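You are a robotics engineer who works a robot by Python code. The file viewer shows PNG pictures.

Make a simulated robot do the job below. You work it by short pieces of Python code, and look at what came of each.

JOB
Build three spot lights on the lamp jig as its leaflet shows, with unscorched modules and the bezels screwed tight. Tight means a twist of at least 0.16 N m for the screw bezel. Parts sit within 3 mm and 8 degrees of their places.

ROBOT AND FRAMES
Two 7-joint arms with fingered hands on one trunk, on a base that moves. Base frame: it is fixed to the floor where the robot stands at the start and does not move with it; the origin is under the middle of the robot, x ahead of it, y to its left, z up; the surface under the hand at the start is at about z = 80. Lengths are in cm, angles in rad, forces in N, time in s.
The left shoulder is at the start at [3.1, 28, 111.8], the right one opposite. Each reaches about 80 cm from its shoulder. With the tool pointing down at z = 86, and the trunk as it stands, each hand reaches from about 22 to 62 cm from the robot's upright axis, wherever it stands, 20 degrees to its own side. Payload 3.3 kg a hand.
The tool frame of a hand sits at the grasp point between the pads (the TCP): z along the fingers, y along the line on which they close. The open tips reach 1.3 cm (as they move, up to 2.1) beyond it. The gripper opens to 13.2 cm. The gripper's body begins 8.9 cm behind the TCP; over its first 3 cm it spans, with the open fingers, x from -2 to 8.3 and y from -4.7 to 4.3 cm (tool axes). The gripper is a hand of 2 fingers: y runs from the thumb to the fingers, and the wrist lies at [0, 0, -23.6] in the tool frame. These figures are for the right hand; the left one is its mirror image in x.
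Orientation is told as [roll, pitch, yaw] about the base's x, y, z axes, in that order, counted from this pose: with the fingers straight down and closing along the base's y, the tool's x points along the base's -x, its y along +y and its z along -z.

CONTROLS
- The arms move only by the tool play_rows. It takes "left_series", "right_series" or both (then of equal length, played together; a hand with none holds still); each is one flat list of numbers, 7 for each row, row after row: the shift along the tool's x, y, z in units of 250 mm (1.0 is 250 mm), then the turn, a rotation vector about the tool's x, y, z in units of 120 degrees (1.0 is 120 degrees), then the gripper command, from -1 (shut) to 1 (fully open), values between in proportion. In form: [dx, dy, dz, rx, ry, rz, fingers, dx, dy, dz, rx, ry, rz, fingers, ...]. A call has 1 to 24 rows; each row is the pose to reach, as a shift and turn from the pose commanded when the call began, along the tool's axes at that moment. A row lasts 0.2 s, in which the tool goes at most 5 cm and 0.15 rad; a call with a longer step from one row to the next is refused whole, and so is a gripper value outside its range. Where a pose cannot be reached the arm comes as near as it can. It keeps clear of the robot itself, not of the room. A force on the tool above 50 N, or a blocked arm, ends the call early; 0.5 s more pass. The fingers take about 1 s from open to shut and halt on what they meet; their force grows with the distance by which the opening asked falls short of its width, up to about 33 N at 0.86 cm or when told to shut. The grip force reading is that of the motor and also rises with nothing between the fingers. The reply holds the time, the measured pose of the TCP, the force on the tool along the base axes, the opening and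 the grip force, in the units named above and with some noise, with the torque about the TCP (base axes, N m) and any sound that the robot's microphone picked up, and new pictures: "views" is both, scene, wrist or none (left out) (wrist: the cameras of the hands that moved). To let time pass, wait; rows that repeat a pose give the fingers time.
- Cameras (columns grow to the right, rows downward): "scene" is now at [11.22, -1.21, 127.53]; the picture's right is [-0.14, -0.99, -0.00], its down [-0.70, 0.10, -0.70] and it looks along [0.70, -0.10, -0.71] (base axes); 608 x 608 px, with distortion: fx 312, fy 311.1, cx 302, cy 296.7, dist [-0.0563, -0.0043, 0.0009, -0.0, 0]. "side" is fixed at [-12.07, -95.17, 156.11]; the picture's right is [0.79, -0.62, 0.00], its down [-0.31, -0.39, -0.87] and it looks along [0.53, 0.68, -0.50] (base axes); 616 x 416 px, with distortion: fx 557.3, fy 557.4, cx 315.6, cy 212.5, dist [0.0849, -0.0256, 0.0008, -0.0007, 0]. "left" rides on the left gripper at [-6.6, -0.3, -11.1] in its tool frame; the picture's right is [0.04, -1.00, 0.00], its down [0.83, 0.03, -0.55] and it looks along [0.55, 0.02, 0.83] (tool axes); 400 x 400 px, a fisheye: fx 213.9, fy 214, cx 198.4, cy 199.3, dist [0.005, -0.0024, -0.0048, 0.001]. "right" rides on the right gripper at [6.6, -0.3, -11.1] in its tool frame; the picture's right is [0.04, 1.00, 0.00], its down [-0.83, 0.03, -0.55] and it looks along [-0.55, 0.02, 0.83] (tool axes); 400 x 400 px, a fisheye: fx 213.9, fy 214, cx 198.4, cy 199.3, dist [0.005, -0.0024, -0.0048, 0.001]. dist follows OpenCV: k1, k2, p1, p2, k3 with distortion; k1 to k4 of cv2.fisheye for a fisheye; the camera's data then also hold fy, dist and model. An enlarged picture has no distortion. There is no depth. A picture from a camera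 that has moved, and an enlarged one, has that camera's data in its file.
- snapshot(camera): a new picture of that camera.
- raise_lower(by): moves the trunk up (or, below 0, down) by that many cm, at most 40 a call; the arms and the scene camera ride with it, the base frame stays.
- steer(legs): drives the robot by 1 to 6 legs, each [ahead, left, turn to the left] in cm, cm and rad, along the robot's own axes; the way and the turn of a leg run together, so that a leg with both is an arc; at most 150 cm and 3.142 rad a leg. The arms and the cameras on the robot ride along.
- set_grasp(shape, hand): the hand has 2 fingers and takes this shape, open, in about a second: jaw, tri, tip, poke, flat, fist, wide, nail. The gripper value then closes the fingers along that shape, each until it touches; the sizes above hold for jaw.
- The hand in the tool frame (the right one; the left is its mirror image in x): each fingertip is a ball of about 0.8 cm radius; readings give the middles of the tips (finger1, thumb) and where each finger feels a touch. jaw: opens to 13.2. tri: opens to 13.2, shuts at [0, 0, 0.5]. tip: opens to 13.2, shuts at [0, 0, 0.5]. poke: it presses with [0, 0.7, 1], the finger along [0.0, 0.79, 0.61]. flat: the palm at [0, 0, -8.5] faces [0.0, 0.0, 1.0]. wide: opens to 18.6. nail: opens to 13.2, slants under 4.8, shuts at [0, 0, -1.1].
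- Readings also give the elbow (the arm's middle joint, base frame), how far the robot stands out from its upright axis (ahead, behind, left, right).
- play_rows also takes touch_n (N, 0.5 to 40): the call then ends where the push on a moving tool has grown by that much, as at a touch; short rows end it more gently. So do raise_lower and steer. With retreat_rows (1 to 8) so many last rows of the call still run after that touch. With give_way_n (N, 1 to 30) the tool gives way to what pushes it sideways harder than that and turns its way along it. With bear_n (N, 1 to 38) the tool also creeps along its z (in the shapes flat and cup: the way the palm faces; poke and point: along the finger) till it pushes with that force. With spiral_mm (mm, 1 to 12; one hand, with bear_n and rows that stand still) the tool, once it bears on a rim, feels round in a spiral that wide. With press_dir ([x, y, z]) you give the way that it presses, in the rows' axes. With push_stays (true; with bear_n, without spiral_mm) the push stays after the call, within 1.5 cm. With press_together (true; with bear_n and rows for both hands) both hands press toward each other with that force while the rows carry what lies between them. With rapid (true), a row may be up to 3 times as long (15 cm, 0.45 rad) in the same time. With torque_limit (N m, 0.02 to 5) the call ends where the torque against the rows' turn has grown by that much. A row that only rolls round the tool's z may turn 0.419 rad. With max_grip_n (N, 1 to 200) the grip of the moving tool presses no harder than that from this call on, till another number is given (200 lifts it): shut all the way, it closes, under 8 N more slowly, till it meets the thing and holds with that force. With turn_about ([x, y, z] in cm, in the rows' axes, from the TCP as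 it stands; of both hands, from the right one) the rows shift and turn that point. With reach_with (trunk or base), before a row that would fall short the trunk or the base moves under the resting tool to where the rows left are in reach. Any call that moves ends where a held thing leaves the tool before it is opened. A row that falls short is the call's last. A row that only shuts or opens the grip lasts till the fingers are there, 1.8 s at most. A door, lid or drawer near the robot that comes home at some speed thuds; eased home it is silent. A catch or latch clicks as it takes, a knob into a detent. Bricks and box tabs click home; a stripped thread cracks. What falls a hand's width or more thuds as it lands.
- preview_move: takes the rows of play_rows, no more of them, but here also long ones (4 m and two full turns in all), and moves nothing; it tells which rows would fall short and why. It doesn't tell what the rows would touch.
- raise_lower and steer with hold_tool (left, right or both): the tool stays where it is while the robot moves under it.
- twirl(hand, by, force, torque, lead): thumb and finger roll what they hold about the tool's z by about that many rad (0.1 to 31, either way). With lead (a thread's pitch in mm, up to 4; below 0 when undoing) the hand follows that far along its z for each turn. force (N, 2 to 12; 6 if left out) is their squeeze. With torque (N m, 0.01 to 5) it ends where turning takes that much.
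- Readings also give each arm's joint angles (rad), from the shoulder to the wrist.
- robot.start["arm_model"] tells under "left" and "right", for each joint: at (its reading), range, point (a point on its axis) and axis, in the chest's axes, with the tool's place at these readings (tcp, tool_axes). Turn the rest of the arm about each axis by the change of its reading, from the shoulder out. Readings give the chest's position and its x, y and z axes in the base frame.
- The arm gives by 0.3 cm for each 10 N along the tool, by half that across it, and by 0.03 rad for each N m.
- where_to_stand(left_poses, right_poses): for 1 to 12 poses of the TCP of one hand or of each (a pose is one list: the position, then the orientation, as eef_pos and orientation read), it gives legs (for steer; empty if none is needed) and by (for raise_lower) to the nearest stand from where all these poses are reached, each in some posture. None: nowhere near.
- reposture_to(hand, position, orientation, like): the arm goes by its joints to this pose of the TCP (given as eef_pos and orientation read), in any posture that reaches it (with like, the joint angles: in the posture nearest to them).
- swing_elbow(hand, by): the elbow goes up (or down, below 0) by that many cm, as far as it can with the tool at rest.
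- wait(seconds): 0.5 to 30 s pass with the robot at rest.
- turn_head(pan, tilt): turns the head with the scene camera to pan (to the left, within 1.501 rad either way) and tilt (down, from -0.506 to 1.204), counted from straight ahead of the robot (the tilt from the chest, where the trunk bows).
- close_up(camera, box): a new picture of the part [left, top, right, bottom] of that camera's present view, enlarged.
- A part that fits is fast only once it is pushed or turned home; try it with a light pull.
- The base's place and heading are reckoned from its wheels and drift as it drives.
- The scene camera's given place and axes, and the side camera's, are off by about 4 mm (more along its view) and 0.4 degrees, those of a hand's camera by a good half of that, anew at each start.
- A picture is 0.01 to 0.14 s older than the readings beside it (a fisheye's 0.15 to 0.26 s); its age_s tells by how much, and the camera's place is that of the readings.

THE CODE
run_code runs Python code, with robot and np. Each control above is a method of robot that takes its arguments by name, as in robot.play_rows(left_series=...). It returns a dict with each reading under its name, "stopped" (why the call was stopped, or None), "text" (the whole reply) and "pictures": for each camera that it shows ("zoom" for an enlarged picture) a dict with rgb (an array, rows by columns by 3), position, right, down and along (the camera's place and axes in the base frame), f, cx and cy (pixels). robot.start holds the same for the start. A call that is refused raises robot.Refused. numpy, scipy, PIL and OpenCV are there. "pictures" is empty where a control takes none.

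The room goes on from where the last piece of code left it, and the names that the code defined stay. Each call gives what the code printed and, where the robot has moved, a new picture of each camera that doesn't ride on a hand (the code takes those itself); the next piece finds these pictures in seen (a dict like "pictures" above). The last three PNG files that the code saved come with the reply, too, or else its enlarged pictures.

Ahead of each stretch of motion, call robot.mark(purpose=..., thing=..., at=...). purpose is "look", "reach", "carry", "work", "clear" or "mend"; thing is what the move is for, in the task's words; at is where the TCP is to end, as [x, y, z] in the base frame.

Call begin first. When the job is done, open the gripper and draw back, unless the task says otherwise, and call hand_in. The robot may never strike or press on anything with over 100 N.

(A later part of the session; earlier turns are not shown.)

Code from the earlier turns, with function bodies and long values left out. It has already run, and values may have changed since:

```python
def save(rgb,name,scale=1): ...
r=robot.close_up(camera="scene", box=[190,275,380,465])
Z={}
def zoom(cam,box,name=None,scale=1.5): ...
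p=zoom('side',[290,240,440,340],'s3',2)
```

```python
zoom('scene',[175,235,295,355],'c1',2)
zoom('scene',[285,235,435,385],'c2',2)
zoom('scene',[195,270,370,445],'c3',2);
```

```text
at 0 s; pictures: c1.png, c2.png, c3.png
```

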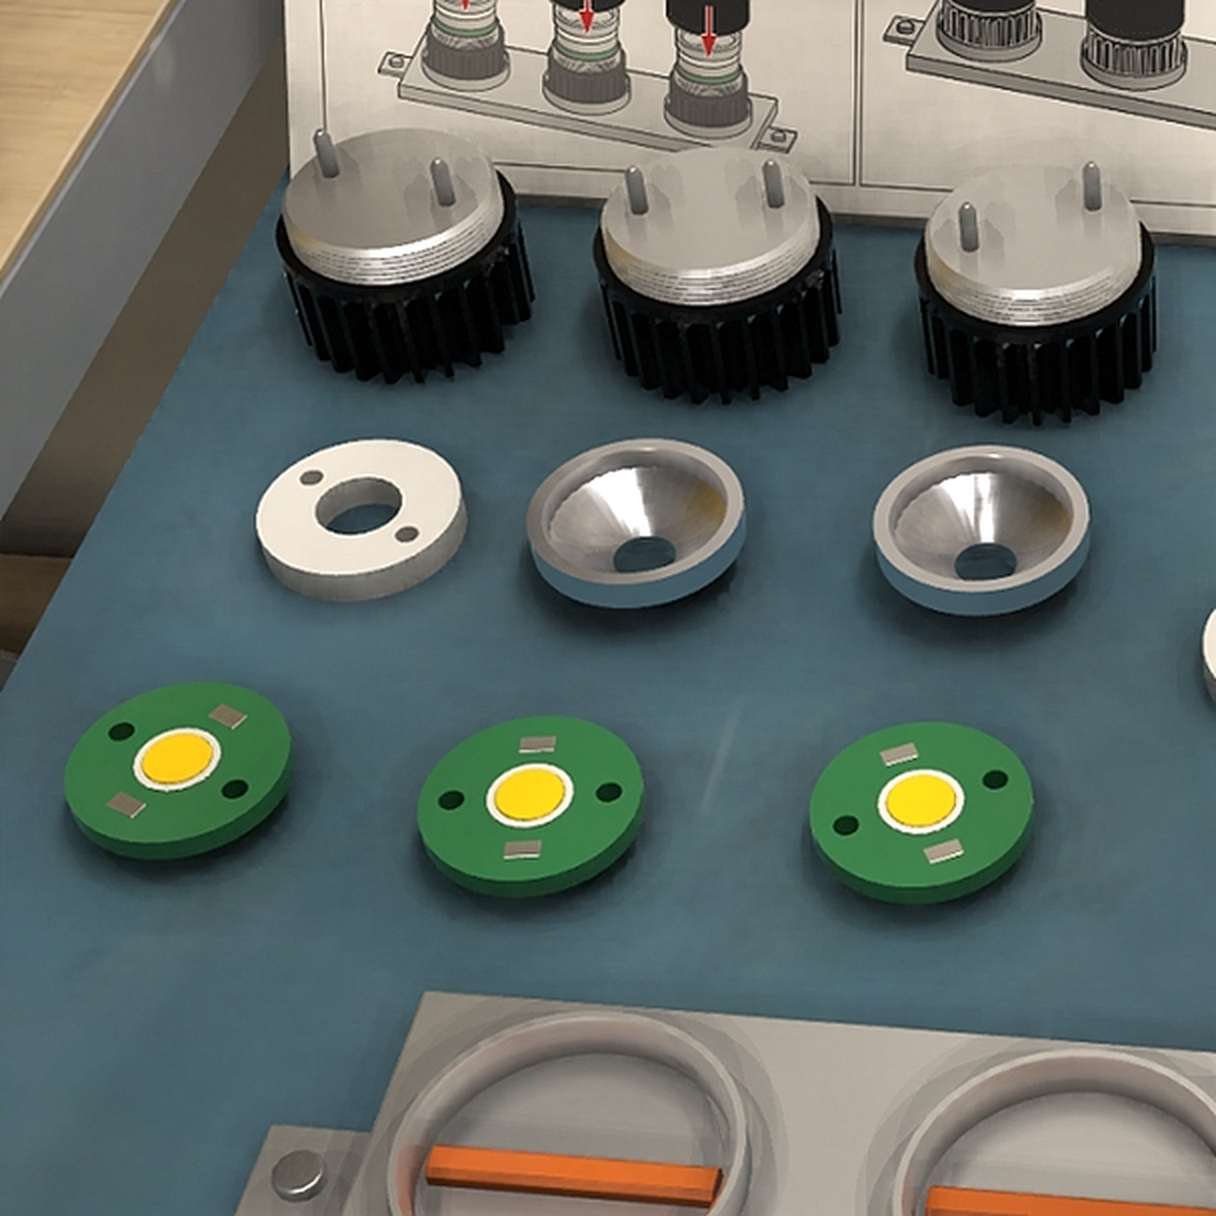

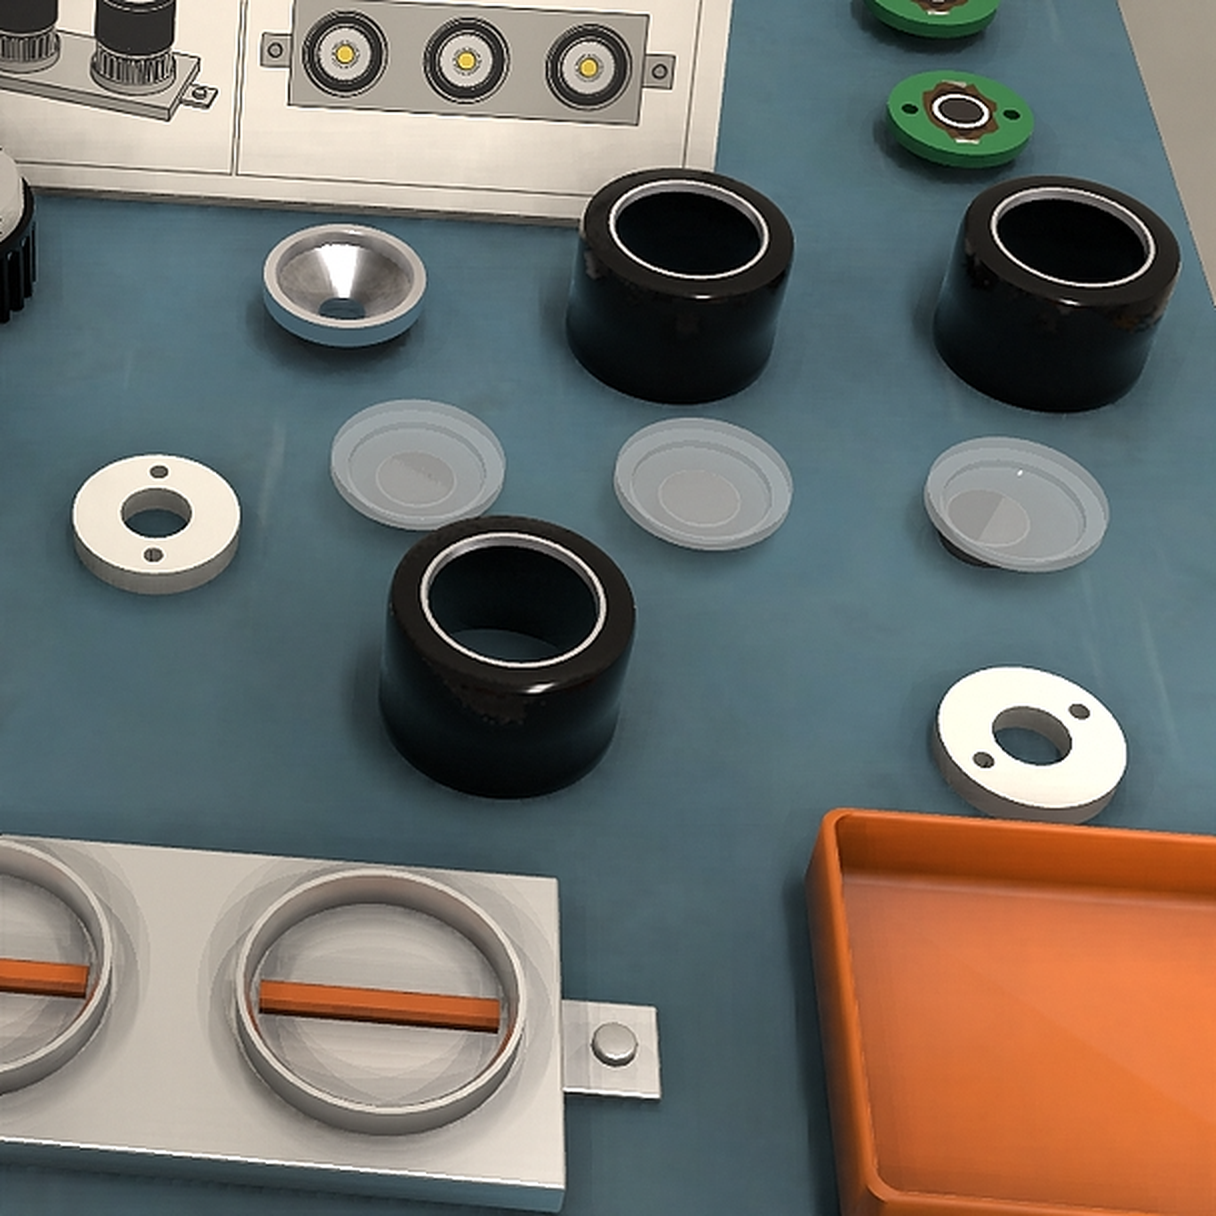

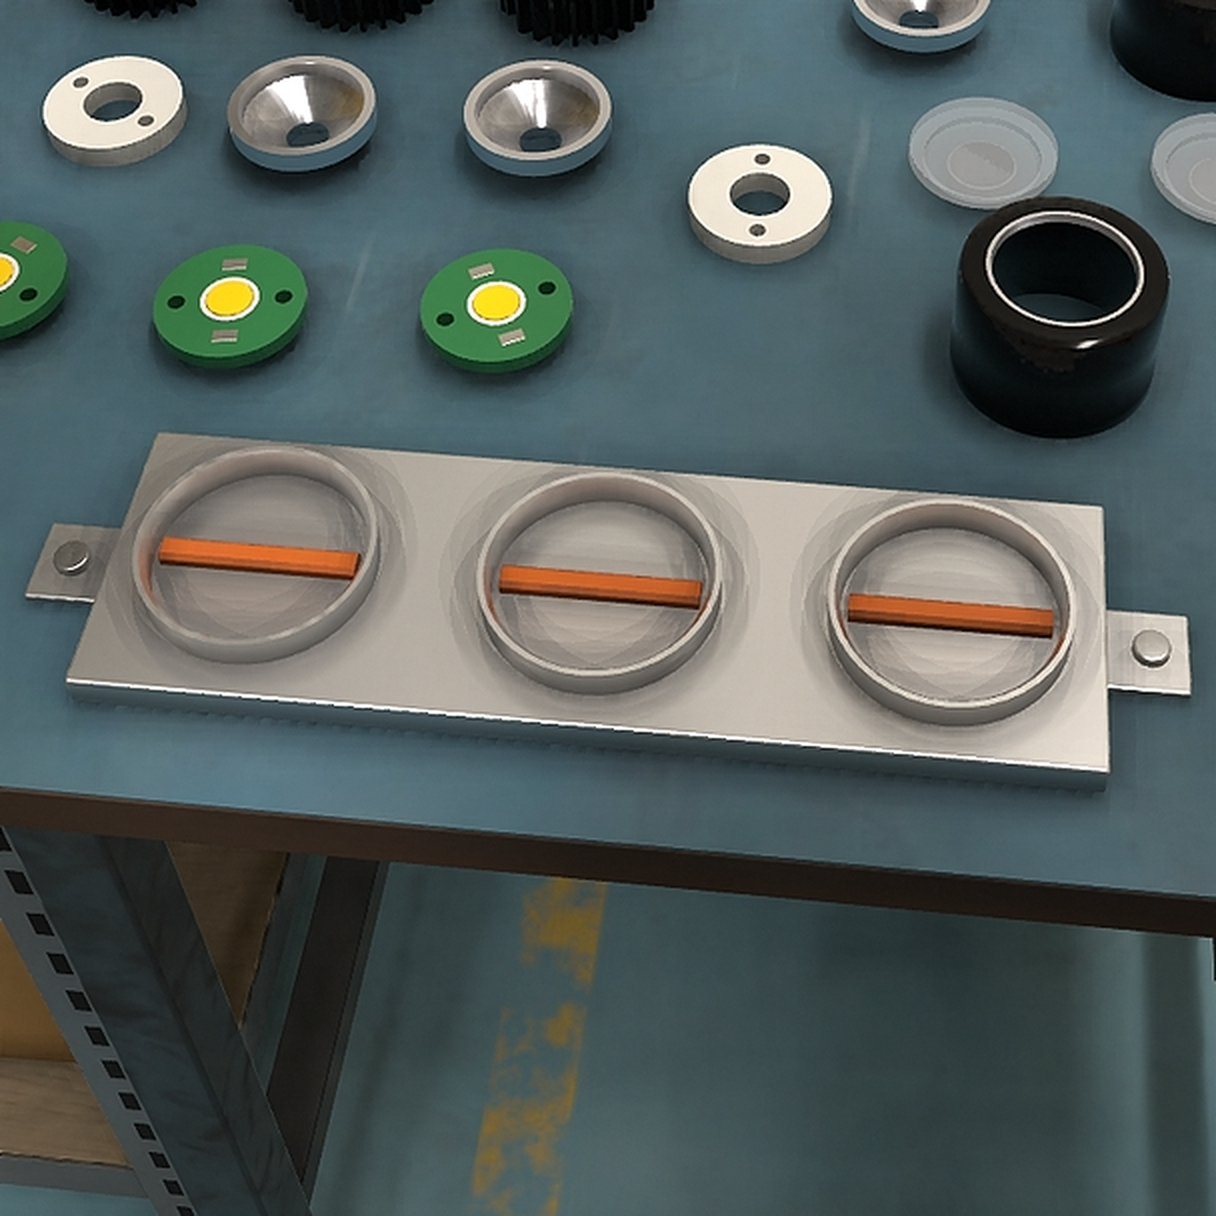

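```python
import cv2
from scipy.spatial.transform import Rotation as Rot
from scipy.optimize import least_squares
np.set_printoptions(precision=2,suppress=True,linewidth=150)
def ray(p,u,v):
    if isinstance(p,str): p=Z[p]
    s=p.get('scale',1); u=(u+.5)/s-.5; v=(v+.5)/s-.5
    x=(u-p['cx'])/p['f']; y=(v-p['cy'])/p.get('fy',p['f'])
    if 'dist' in p:
        K=np.eye(3); pt=np.array([[[x,y]]],float)
        if p['model']=='radial': x,y=cv2.undistortPoints(pt,K,np.array(p['dist'],float))[0,0]
        else: x,y=cv2.fisheye.undistortPoints(pt,K,np.array(p['dist'],float))[0,0]
    d=x*np.array(p['right'])+y*np.array(p['down'])+np.array(p['along'])
    return np.array(p['position'],float),d/np.linalg.norm(d)
def proj(p,X):
    if isinstance(p,str): p=Z[p]
    X=np.atleast_2d(np.array(X,float))-p['position']
    c=np.stack([X@p['right'],X@p['down'],X@p['along']],1)
    x=c[:,0]/c[:,2]; y=c[:,1]/c[:,2]
    if 'dist' in p:
        k=p['dist']
        if p['model']=='radial':
            r2=x*x+y*y; g=1+k[0]*r2+k[1]*r2**2+k[4]*r2**3
            x,y=x*g+2*k[2]*x*y+k[3]*(r2+2*x*x), y*g+k[2]*(r2+2*y*y)+2*k[3]*x*y
        else:
            r=np.hypot(c[:,0],c[:,1]); th=np.arctan2(r,c[:,2]); td=th*(1+k[0]*th**2+k[1]*th**4+k[2]*th**6+k[3]*th**8)
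            x=td*c[:,0]/np.maximum(r,1e-9); y=td*c[:,1]/np.maximum(r,1e-9)
    s=p.get('scale',1)
    return np.stack([(x*p['f']+p['cx']+.5)*s-.5,(y*p.get('fy',p['f'])+p['cy']+.5)*s-.5],1)
def onz(p,u,v,z):
    o,d=ray(p,u,v); return o+d*(z-o[2])/d[2]
def tri(*obs):
    A=np.zeros((3,3));b=np.zeros(3);R=[]
    for p,u,v in obs:
        o,d=ray(p,u,v);M=np.eye(3)-np.outer(d,d);A+=M;b+=M@o;R.append((o,M))
    X=np.linalg.solve(A,b); return X,np.array([np.linalg.norm(M@(X-o)) for o,M in R])
pairs={
'M1':(('c1',177,758),('s1',405,267)),'M1a':(('c1',120,731),('s1',409,245)),'M1b':(('c1',235,789),('s1',402,294)),
'M2':(('c1',530,794),('s1',478,377)),'M2a':(('c1',451,799),('s1',454,357)),'M2b':(('c1',608,792),('s1',503,401)),
'M3':(('c1',921,800),('s1',589,496)),'M3a':(('c1',845,825),('s1',549,482)),'M3b':(('c1',995,779),('s1',630,516)),
'H1a':(('c1',311,477),('s1',659,221)),'H1b':(('c1',406,534),('s1',646,268)),
'H2a':(('c2',158,471),('s1',912,576)),'H2b':(('c2',153,554),('s1',817,604)),
'H3a':(('c2',983,760),('s3',365,621)),'H3b':(('c2',1079,711),('s3',475,662)),
'S1a_tip':(('c1',320,130),('s1',840,52)),'S1b_tip':(('c1',437,159),('s1',855,95)),
'S1a':(('c1',329,172),('s1',840,83)),'S1b':(('c1',446,201),('s1',855,126)),
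'S2a_tip':(('c1',632,167),('s1',917,154)),'S2b_tip':(('c1',771,160),('s1',974,193)),
'S2a':(('c1',638,209),('s1',917,185)),'S2b':(('c1',775,203),('s1',974,225)),
'S3a_tip':(('c1',967,202),('s1',1008,269)),'S3b_tip':(('c1',1090,162),('s1',1097,293)),
'S3a':(('c1',969,246),('s1',1007,301)),'S3b':(('c1',1092,205),('s1',1096,327)),
'J_nl':(('c3',67,681),('s2',79,141)),'J_fl':(('c3',158,433),('s2',327,85)),'J_nr':(('c3',1109,769),('s2',366,635)),'J_fr':(('c3',1102,507),('s2',649,554)),
'boltR':(('c3',1151,646),('s2',527,635)),
'tabR':(('c3',1190,694),('s2',501,676)),
'N1':(('c3',256,547),('s2',243,152)),'N2':(('c3',599,574),('s2',344,311)),'N3':(('c3',950,602),('s2',458,488)),
'R1':(('c1',636,511),('s1',712,313)),'R2':(('c1',981,518),('s1',825,424)),'R3':(('c2',345,277),('s3',600,114)),
'L1':(('c2',418,460),('s3',417,227)),'L2':(('c2',704,479),('s3',545,374)),'L3':(('c2',1017,499),('s3',697,551)),
'B1':(('c2',513,598),('s3',216,258)),'B2':(('c2',688,229),('s3',782,224)),'B3':(('c2',1072,236),('s3',1019,437)),
}
T0={}
for k,o in pairs.items():
    X,e=tri(*o);T0[k]=X;print(k,X,e)
```

```text
M1 [56.95 15.36 80.35] [0.04 0.04]
M1a [57.96 16.64 80.25] [0.06 0.06]
M1b [56.02 14.13 80.23] [0.05 0.05]
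M2 [54.93  8.16 80.38] [0.04 0.04]
M2a [55.1   9.76 80.29] [0.04 0.04]
M2b [54.82  6.6  80.31] [0.05 0.05]
M3 [53.62  0.32 80.47] [0.02 0.02]
M3a [53.25  1.87 80.35] [0.04 0.04]
M3b [54.04 -1.2  80.38] [0.04 0.04]
H1a [65.88 13.49 79.8 ] [0.06 0.06]
H1b [63.7  11.25 79.78] [0.05 0.05]
H2a [59.08 -8.37 79.94] [0.02 0.02]
H2b [55.99 -7.8  79.95] [0.03 0.03]
H3a [ 46.29 -26.85  80.09] [0.03 0.03]
H3b [ 47.42 -29.76  80.12] [0.03 0.03]
S1a_tip [73.14 12.92 84.09] [0.07 0.07]
S1b_tip [71.6  10.15 84.12] [0.06 0.06]
S1a [73.19 12.98 82.86] [0.06 0.06]
S1b [71.62 10.18 82.91] [0.05 0.05]
S2a_tip [70.64  5.69 84.14] [0.06 0.06]
S2b_tip [70.41  2.52 84.18] [0.07 0.07]
S2a [70.68  5.74 82.93] [0.04 0.04]
S2b [70.47  2.57 82.93] [0.04 0.04]
S3a_tip [68.17 -1.85 84.2 ] [0.08 0.08]
S3b_tip [69.29 -4.74 84.24] [0.04 0.04]
S3a [68.18 -1.8  82.98] [0.04 0.04]
S3b [69.3  -4.74 83.  ] [0.04 0.04]
J_nl [42.74 12.01 79.82] [0. 0.]
J_fl [50.56 10.14 79.79] [0.05 0.05]
J_nr [ 36.44 -13.77  80.16] [0.01 0.01]
J_fr [ 44.18 -15.61  80.19] [0.02 0.02]
boltR [ 40.02 -15.89  79.71] [0.02 0.02]
tabR [ 38.68 -16.59  79.44] [0.04 0.04]
N1 [45.65  7.13 80.72] [0.03 0.03]
N2 [43.5  -1.81 80.76] [0.01 0.01]
N3 [ 41.37 -10.75  80.79] [0.02 0.02]
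R1 [62.5   6.01 80.94] [0.03 0.03]
R2 [61.24 -1.45 80.95] [0.02 0.02]
R3 [ 65.22 -14.71  81.09] [0.05 0.05]
L1 [ 57.81 -15.27  80.7 ] [0. 0.]
L2 [ 56.02 -22.68  80.77] [0.03 0.03]
L3 [ 54.09 -30.65  80.83] [0.04 0.04]
B1 [ 50.25 -15.74  83.26] [0.01 0.01]
B2 [ 63.33 -24.04  83.28] [0.01 0.01]
B3 [ 61.46 -34.56  83.36] [0.01 0.01]
at 0 s; pictures: none, as the robot has not moved
```

```python
S=robot.start['pictures']['scene']; SD=robot.start['pictures']['side']
for n,(u,v,z) in {'legL':(238,466,0),'legR':(372,480,0),'tabNL':(137,378,79.2),'tabNR':(476,408,79.2),'tabFR':(421,224,79.2),'stoolNL':(421,423,45),'stoolFR':(545,414,45),'stool3':(473,585,45),'baseA30':(350,524,30),'baseB30':(225,543,30),'baseA20':(350,524,20),'baseB20':(225,543,20),'chest':(350,573,110),'chest2':(350,573,100),'leafBL':(202,255,79.2),'leafBR':(373,263,79.2)}.items():
    print(n,onz(S,u,v,z))
print('leaflet top',tri((S,201,123),(SD,376,103)),tri((S,386,127),(SD,475,161)))
L=[[72.4,11.6,83,0,0,0],[70.5,4.1,83,0,0,0],[68.7,-3.3,83,0,0,0],[45.6,7.1,86,0,0,-0.23],[41.4,-10.7,86,0,0,-0.23]]
Rr=[[61.5,-34.6,83,0,0,0],[63.3,-24,83,0,0,0],[45.6,7.1,88,0,0,-0.23],[41.4,-10.7,88,0,0,-0.23]]
print(robot.where_to_stand(left_poses=L)['text'])
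print(robot.where_to_stand(right_poses=Rr)['text'])
print(robot.where_to_stand(left_poses=L,right_poses=Rr)['text'])
zoom('side',[0,0,400,416],'a',2);
zoom('scene',[150,380,500,608],'b',1.5);
```

```text
legL [50.31 17.86  0.  ]
legR [ 38.56 -31.05   0.  ]
tabNL [42.74 23.79 79.2 ]
tabNR [ 29.28 -32.57  79.2 ]
tabFR [ 83.5  -45.94  79.2 ]
stoolNL [ 40.47 -37.59  45.  ]
stoolFR [ 36.92 -73.78  45.  ]
stool3 [  5.78 -35.51  45.  ]
baseA30 [ 22.64 -15.4   30.  ]
baseB30 [22.75 16.86 30.  ]
baseA20 [ 23.81 -16.86  20.  ]
baseB20 [23.93 18.71 20.  ]
chest [ 11.45  -3.34 110.  ]
chest2 [ 11.58  -4.55 100.  ]
leafBL [77.13 15.31 79.2 ]
leafBR [ 67.99 -26.69  79.2 ]
leaflet top (array([ 92.23,  11.23, 105.83]), array([0.18, 0.18])) (array([ 82.3 , -29.91, 106.04]), array([0.19, 0.19]))
legs: [[15.0, 0.0, 0.0], [0.0, 0.0, -0.524]]
by: -20.0
legs: [[15.0, 7.5, 0.0]]
by: -10.0
legs: None
by: None
at 0 s; pictures: scene, side, a.png, b.png
```

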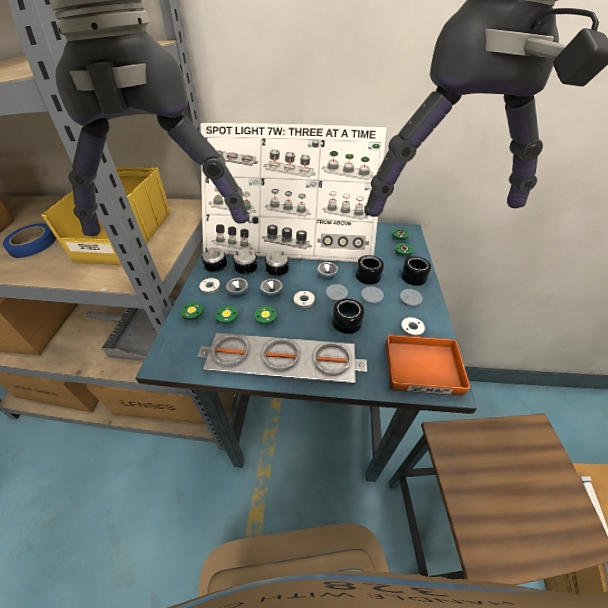

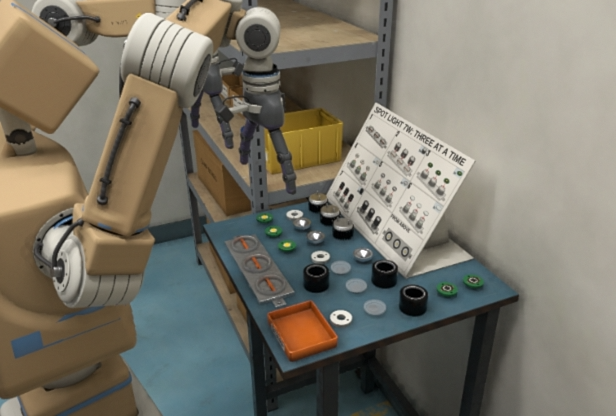

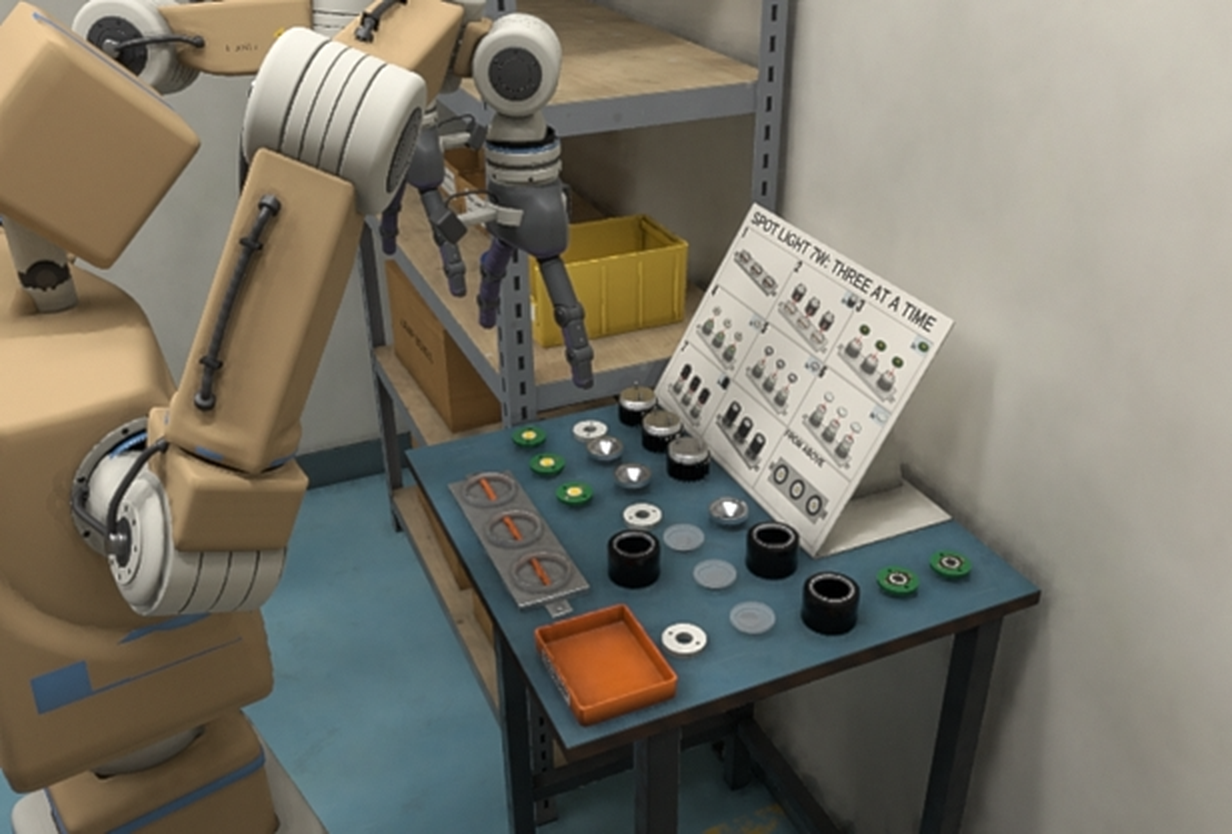

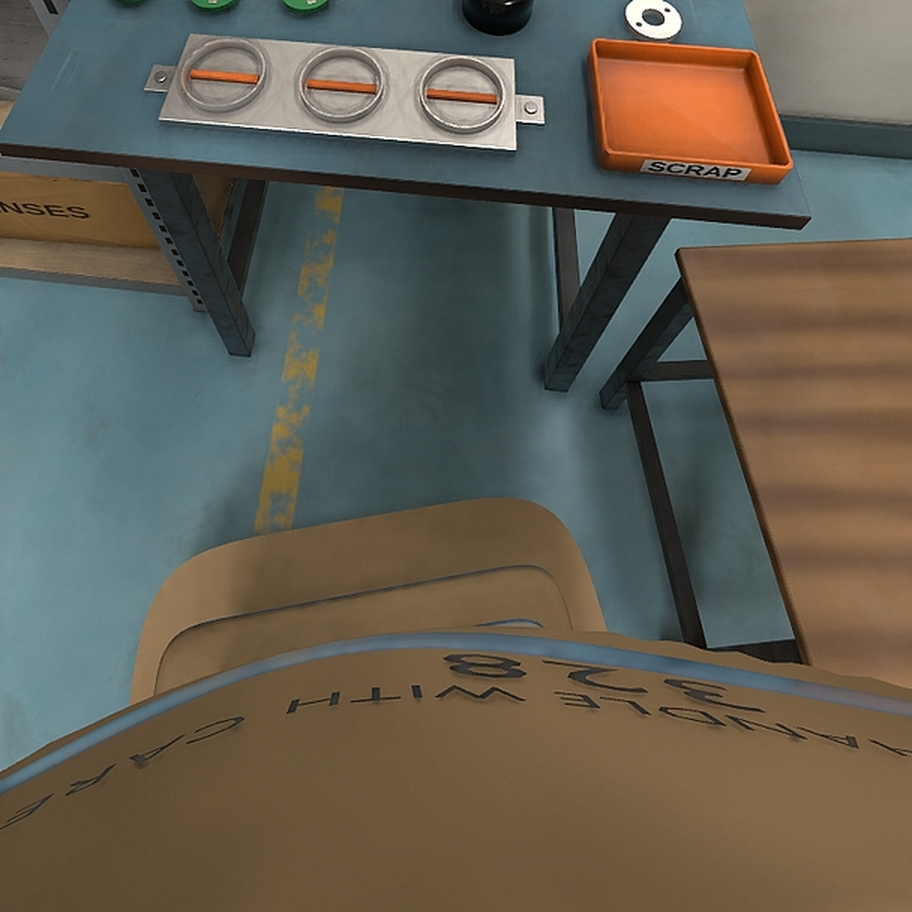

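```python
R0=np.diag([-1.,1,-1])
def Rof(o): return Rot.from_euler('xyz',o).as_matrix()@R0
def oof(R): return Rot.from_matrix(R@R0).as_euler('xyz')
AM=robot.start['arm_model']
def fk(h,q,full=False):
    m=AM[h];R=np.eye(3);t=np.zeros(3);pts=[]
    for i in range(7):
        a=np.array(m['axis'][i]);a=a/np.linalg.norm(a);p=np.array(m['point'][i])
        pts.append(R@p+t)
        Ri=Rot.from_rotvec(a*(q[i]-m['at'][i])).as_matrix()
        t=t+R@(p-Ri@p);R=R@Ri
    P=R@np.array(m['tcp'])+t;Rt=R@np.array(m['tool_axes']).T
    return (P,Rt,np.array(pts)) if full else (P,Rt)
st=robot.start
C0=np.array(st['chest position']);CR=np.array(st['chest axes']).T
for h in('left','right'):
    P,Rt=fk(h,st[h+'_joint angles']);print(h,CR@P+C0,oof(CR@Rt),st[h+'_eef_pos'])
def ik(h,P,R,q0,C=C0,Cr=CR,w=0.02):
    Pc=Cr.T@(np.array(P)-C);Rc=Cr.T@R;rg=np.array(AM[h]['range']);q0=np.clip(np.array(q0,float),rg[:,0]+.031,rg[:,1]-.031)
    def f(q):
        p,r=fk(h,q);return np.r_[p-Pc,20*Rot.from_matrix(r@Rc.T).as_rotvec(),w*(q-q0)]
    s=least_squares(f,q0,bounds=(rg[:,0]+.03,rg[:,1]-.03),max_nfev=60)
    return s.x,np.linalg.norm(s.fun[:6])
def rows_for(P0,Rc,poses,grips):
    out=[]
    for (P,R),g in zip(poses,grips):
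        out+=list(Rc.T@(np.array(P)-P0)/25)+list(Rot.from_matrix(Rc.T@R).as_rotvec()/(2*np.pi/3))+[g]
    return [float(x) for x in out]
def Rz(a): return Rot.from_rotvec([0,0,a]).as_matrix()
def prev(h,targets,base=(0,0,0),cur=None):
    cur=cur or st
    P0=np.array(cur[h+'_eef_pos']);Rc=Rof(cur[h+'_orientation'])
    B=Rz(base[2]);poses=[(B.T@(np.array(P)-[base[0],base[1],0]),B.T@Rof([0,0,y])) for P,y in targets]
    r=robot.preview_move(**{h+'_series':rows_for(P0,Rc,poses,[0]*len(poses))})
    return r
print(onz(S,397,487,0))
base=(18.3,2,-0.234)
for t in [([72.4,11.6,82],-0.23),([68.7,-3.3,82],-0.23),([41.4,-10.7,84],-0.23),([45.6,7.1,84],-0.23)]:
    print('L',t,prev('left',[t],base)['text'])
for t in [([65.2,-14.7,81],-0.23),([61.5,-34.6,82],-0.23),([41.4,-10.7,86],-0.23),([45.6,7.1,86],-0.23)]:
    print('R',t,prev('right',[t],base)['text'])
```

```text
left [ 39.8    8.14 111.61] [-0. -0. -0.] [40.23, 8.05, 111.21]
right [ 35.83 -19.2  113.7 ] [ 0. -0. -0.] [36.18, -19.35, 113.41]
[ 34.84 -39.45   0.  ]
L ([72.4, 11.6, 82], -0.23) every row is in reach
left fingertips at the last pose, as now bent (base frame): [[50.2, 29.4, 81.7], [50.3, 14.5, 81.7]]
L ([68.7, -3.3, 82], -0.23) left hand would fall short: row 1 (row 1: the arm would meet the robot's body; short by 2.2 cm and 0.0 rad; the last pose is in reach with the trunk moved by -10.0 cm; with reach_with the robot looks for a place from which the rows are in reach)
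left fingertips at the last pose, as now bent (base frame): [[50.0, 14.0, 81.7], [50.1, -0.9, 81.7]]
L ([41.4, -10.7, 84], -0.23) left hand would fall short: row 1 (row 1: the arm would meet the robot's body; short by 12.0 cm and 0.0 rad; no clear posture reaches the last pose from here; it does with the base -7.1 cm ahead and -7.1 to the left; it does with the tool turned by [-0.262, 0.0, 0.0] rad about the base axes; with reach_with the robot looks for a place from which the rows are in reach)
left fingertips at the last pose, as now bent (base frame): [[25.2, 0.5, 83.7], [25.3, -14.4, 83.7]]
L ([45.6, 7.1, 84], -0.23) every row is in reach
left fingertips at the last pose, as now bent (base frame): [[25.2, 18.8, 83.7], [25.2, 3.9, 83.7]]
R ([65.2, -14.7, 81], -0.23) right hand would fall short: row 1 (row 1: the arm would meet the robot's body; short by 2.0 cm and 0.0 rad; the last pose is in reach with the trunk moved by -35.0 cm; with reach_with the robot looks for a place from which the rows are in reach)
right fingertips at the last pose, as now bent (base frame): [[49.3, 2.2, 80.7], [49.3, -12.6, 80.6]]
R ([61.5, -34.6, 82], -0.23) every row is in reach
right fingertips at the last pose, as now bent (base frame): [[50.3, -18.1, 81.6], [50.4, -32.9, 81.6]]
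R ([41.4, -10.7, 86], -0.23) every row is in reach
right fingertips at the last pose, as now bent (base frame): [[25.2, 0.5, 85.6], [25.3, -14.3, 85.6]]
R ([45.6, 7.1, 86], -0.23) right hand would fall short: row 1 (row 1: the arm would meet the robot's body; short by 13.2 cm and 0.0 rad; no clear posture reaches the last pose from here; it does with the base 0.0 cm ahead and 10.0 to the left; it does with the tool turned by [0.367, 0.367, 0.0] rad about the base axes; with reach_with the robot looks for a place from which the rows are in reach)
right fingertips at the last pose, as now bent (base frame): [[25.2, 18.8, 85.7], [25.2, 4.0, 85.6]]
at 0 s; pictures: scene, side
```

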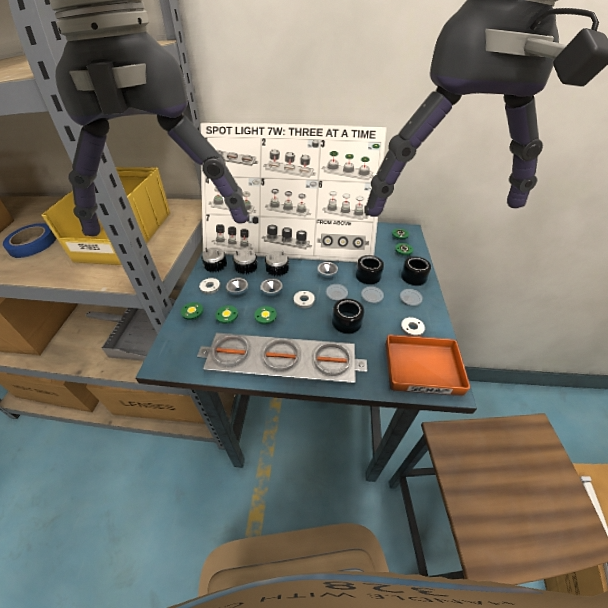

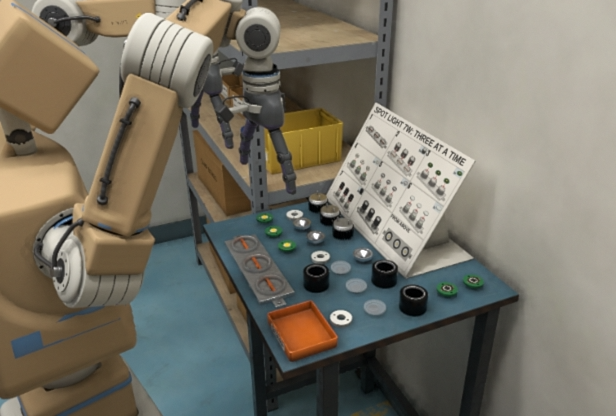

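```python
import re,time
def short(h,P,yaw,base=(0,0,0),cur=None):
    t=prev(h,[(P,yaw)],base,cur)['text']
    if t.startswith('every'): return 0,''
    m=re.search(r'short by ([\d.]+) cm and ([\d.]+)',t)
    return float(m.group(1))+10*float(m.group(2)),('b' if 'body' in t else 'a' if 'other' in t else 'r')
t0=time.time()
for h,sg in(('left',1),('right',-1)):
  for z in (84,):
    print(h,z)
    ys=[30,20,15,10,5,0,-5,-10,-15]
    print('    ',' '.join('%6d'%(sg*y) for y in ys))
    for x in [25,30,35,40,45,48,51,54]:
        print('%4d'%x,' '.join('%5.1f%1s'%short(h,[x,sg*y,z],0) for y in ys))
print(time.time()-t0)
```

```text
left 84
         30     20     15     10      5      0     -5    -10    -15
  25   2.4r   0.0    0.0    0.0    0.0    0.0    8.3b  16.3b  23.0b
  30   0.0    0.0    0.0    0.0    0.0    0.0    6.7b  17.8b  24.4b
  35   0.0    0.0    0.0    0.0    0.0    0.0    9.8b  20.1b  24.8b
  40   0.0    0.0    0.0    0.0    0.0    0.0   16.7b  21.0b  25.7b
  45   0.0    0.0    0.0    0.0    0.0   13.9b  19.7b  23.6b  28.1b
  48   0.0    0.0    0.0    0.0    0.7b  18.4b  21.2b  25.2b  28.5b
  51   0.0    0.0    0.0    0.0   14.7b  19.5b  23.0b  27.0b  30.1b
  54   0.0    0.0    0.0    4.4a  17.5b  21.2b  24.6b  27.7b  31.0b
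right 84
        -30    -20    -15    -10     -5      0      5     10     15
  25   3.6r   0.0    0.0    0.0    0.0    0.0    6.2b  12.5b  17.8b
  30   0.0    0.0    0.0    0.0    0.0    0.0    6.0b  12.8b  18.2b
  35   0.0    0.0    0.0    0.0    0.0    0.0    7.0b  13.8b  19.5b
  40   0.0    0.0    0.0    0.0    0.0    7.7a  13.3a  17.7a  22.0a
  45   0.0    0.0    0.0    0.0    0.0    5.7b  13.6a  18.7b  23.9b
  48   0.0    0.0    0.0    0.0    1.3b   8.7b  15.3b  20.7b  25.6b
  51   0.0    0.0    0.0    0.0    4.9b  11.9b  17.8b  22.7b  27.4b
  54   0.0    0.0    0.0    3.0a   9.0b  15.1b  20.4b  24.9b  29.3b
85.24134922027588
at 0 s; pictures: scene, side
```

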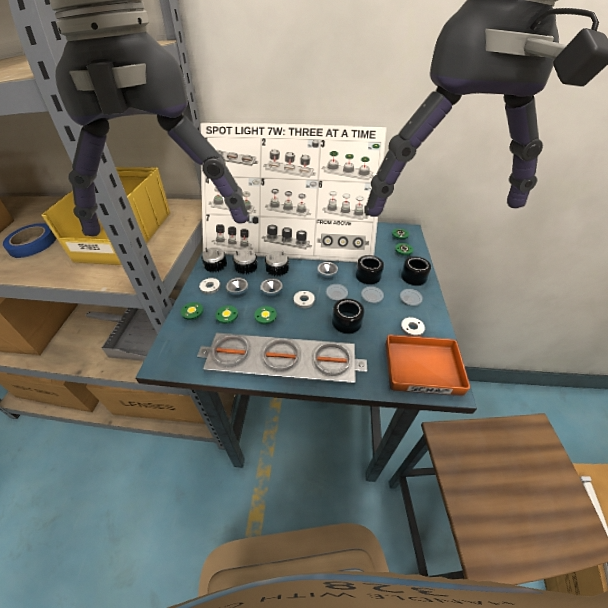

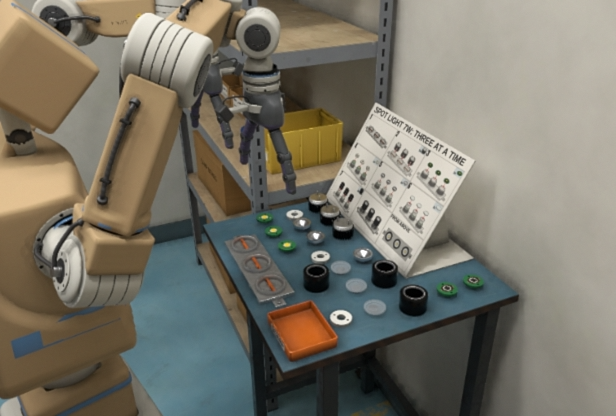

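```python
def vline(a,b):
    (o1,d1),(o2,d2)=ray(*a),ray(*b)
    t=np.linalg.solve(np.c_[d1[:2],-d2[:2]],(o2-o1)[:2]);return o1+t[0]*d1,o2+t[1]*d2
print(vline((S,110,215),(SD,259,200)))
TH=-0.234
def uv(P): return (Rz(-TH)@np.array(P,float))
def xy(u,v,z=0): return Rz(TH)@np.array([u,v,z],float)
print(uv(vline((S,110,215),(SD,259,200))[0]))
zoom('scene',[0,0,304,304],'a',1.5);
zoom('scene',[360,360,608,608],'b',1.5);
zoom('side',[160,0,420,260],'c',1.5);
```

```text
(array([ 61.19,  24.62, 100.97]), array([61.19, 24.62, 80.01]))
[ 53.81  38.13 100.97]
at 0 s; pictures: a.png, b.png, c.png
```

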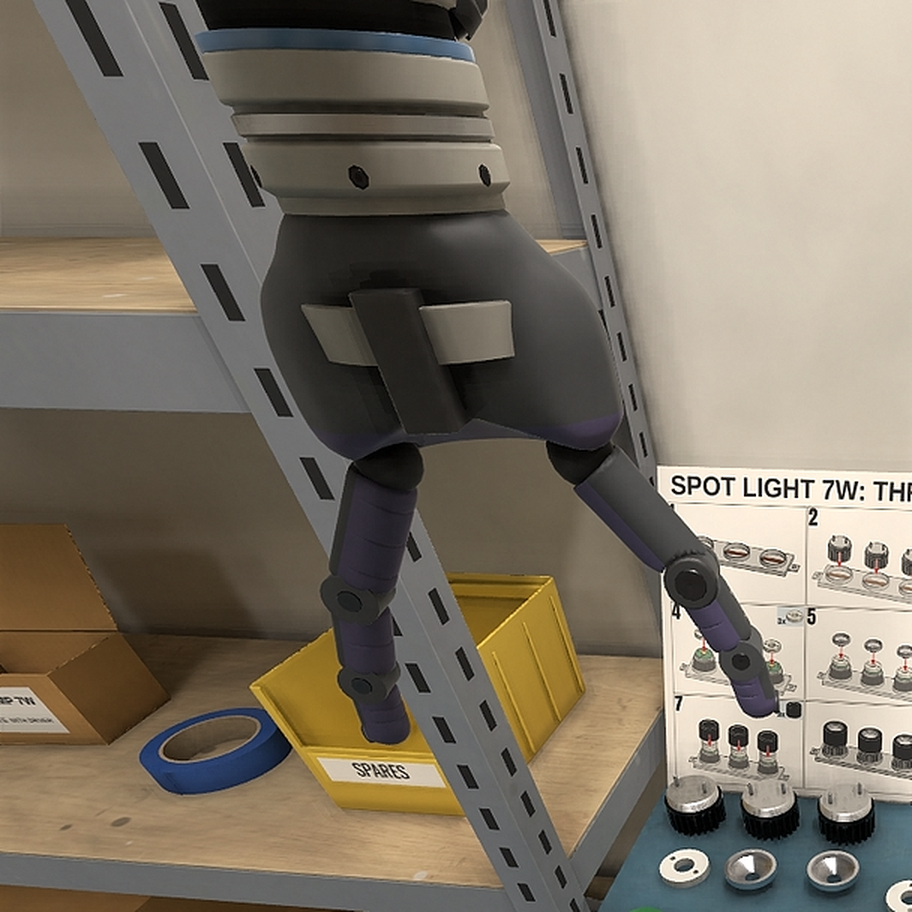

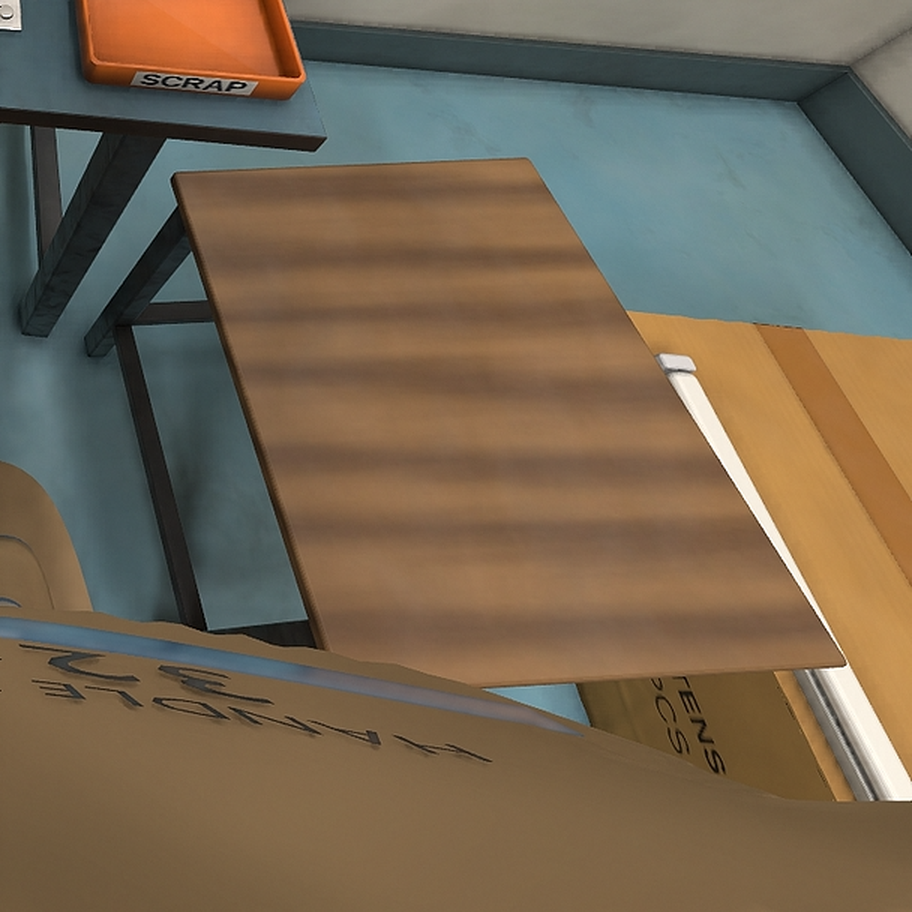

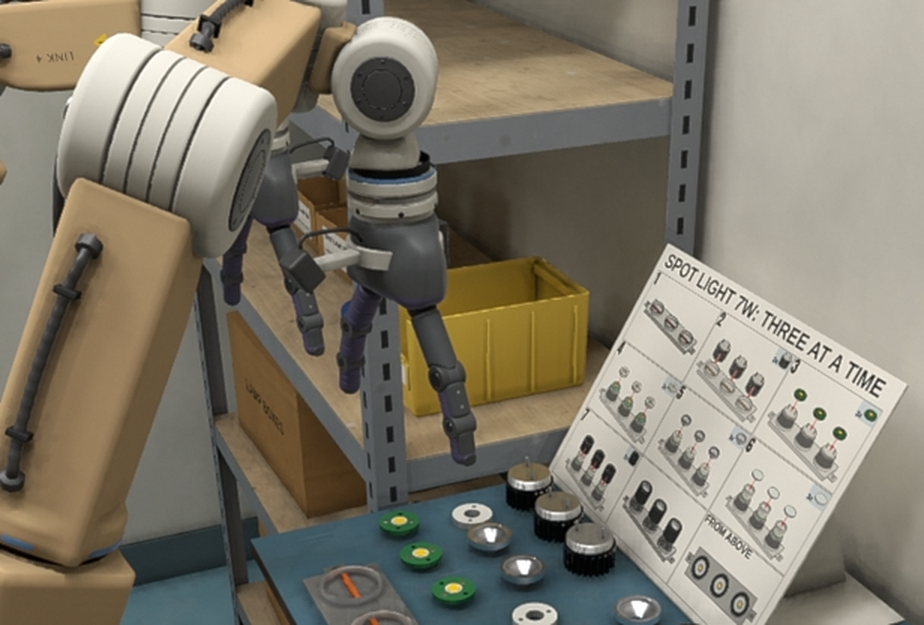

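```python
def zoom_at(cam,P,half,name=None,scale=1.5,base=None):
    b=base or robot.snapshot(camera=cam)['pictures'][cam]
    u,v=proj(b,P)[0];H,W=b['rgb'].shape[:2]
    hh=half*H/W
    box=[int(round(x)) for x in(u-half,v-hh,u+half,v+hh)]
    dx=max(0,-box[0])-max(0,box[2]-W);dy=max(0,-box[1])-max(0,box[3]-H)
    box=[box[0]+dx,box[1]+dy,box[2]+dx,box[3]+dy]
    p=zoom(cam,box,name,scale);return p
def gamma(rgb,g=0.5): return (255*(np.asarray(rgb)/255.)**g).astype(np.uint8)
p=zoom_at('scene',[72,10,81],30,'h1',1.5,S); save(gamma(p['rgb'],0.45),'h1.png',1.5)
p=zoom_at('side',[70.5,4,81],45,'h2',2,SD); save(gamma(p['rgb'],0.45),'h2.png',2)
p=zoom_at('side',[57,-19,80],45,'h3',2,SD)
```

```text
at 0 s; pictures: h1.png, h2.png, h3.png
```

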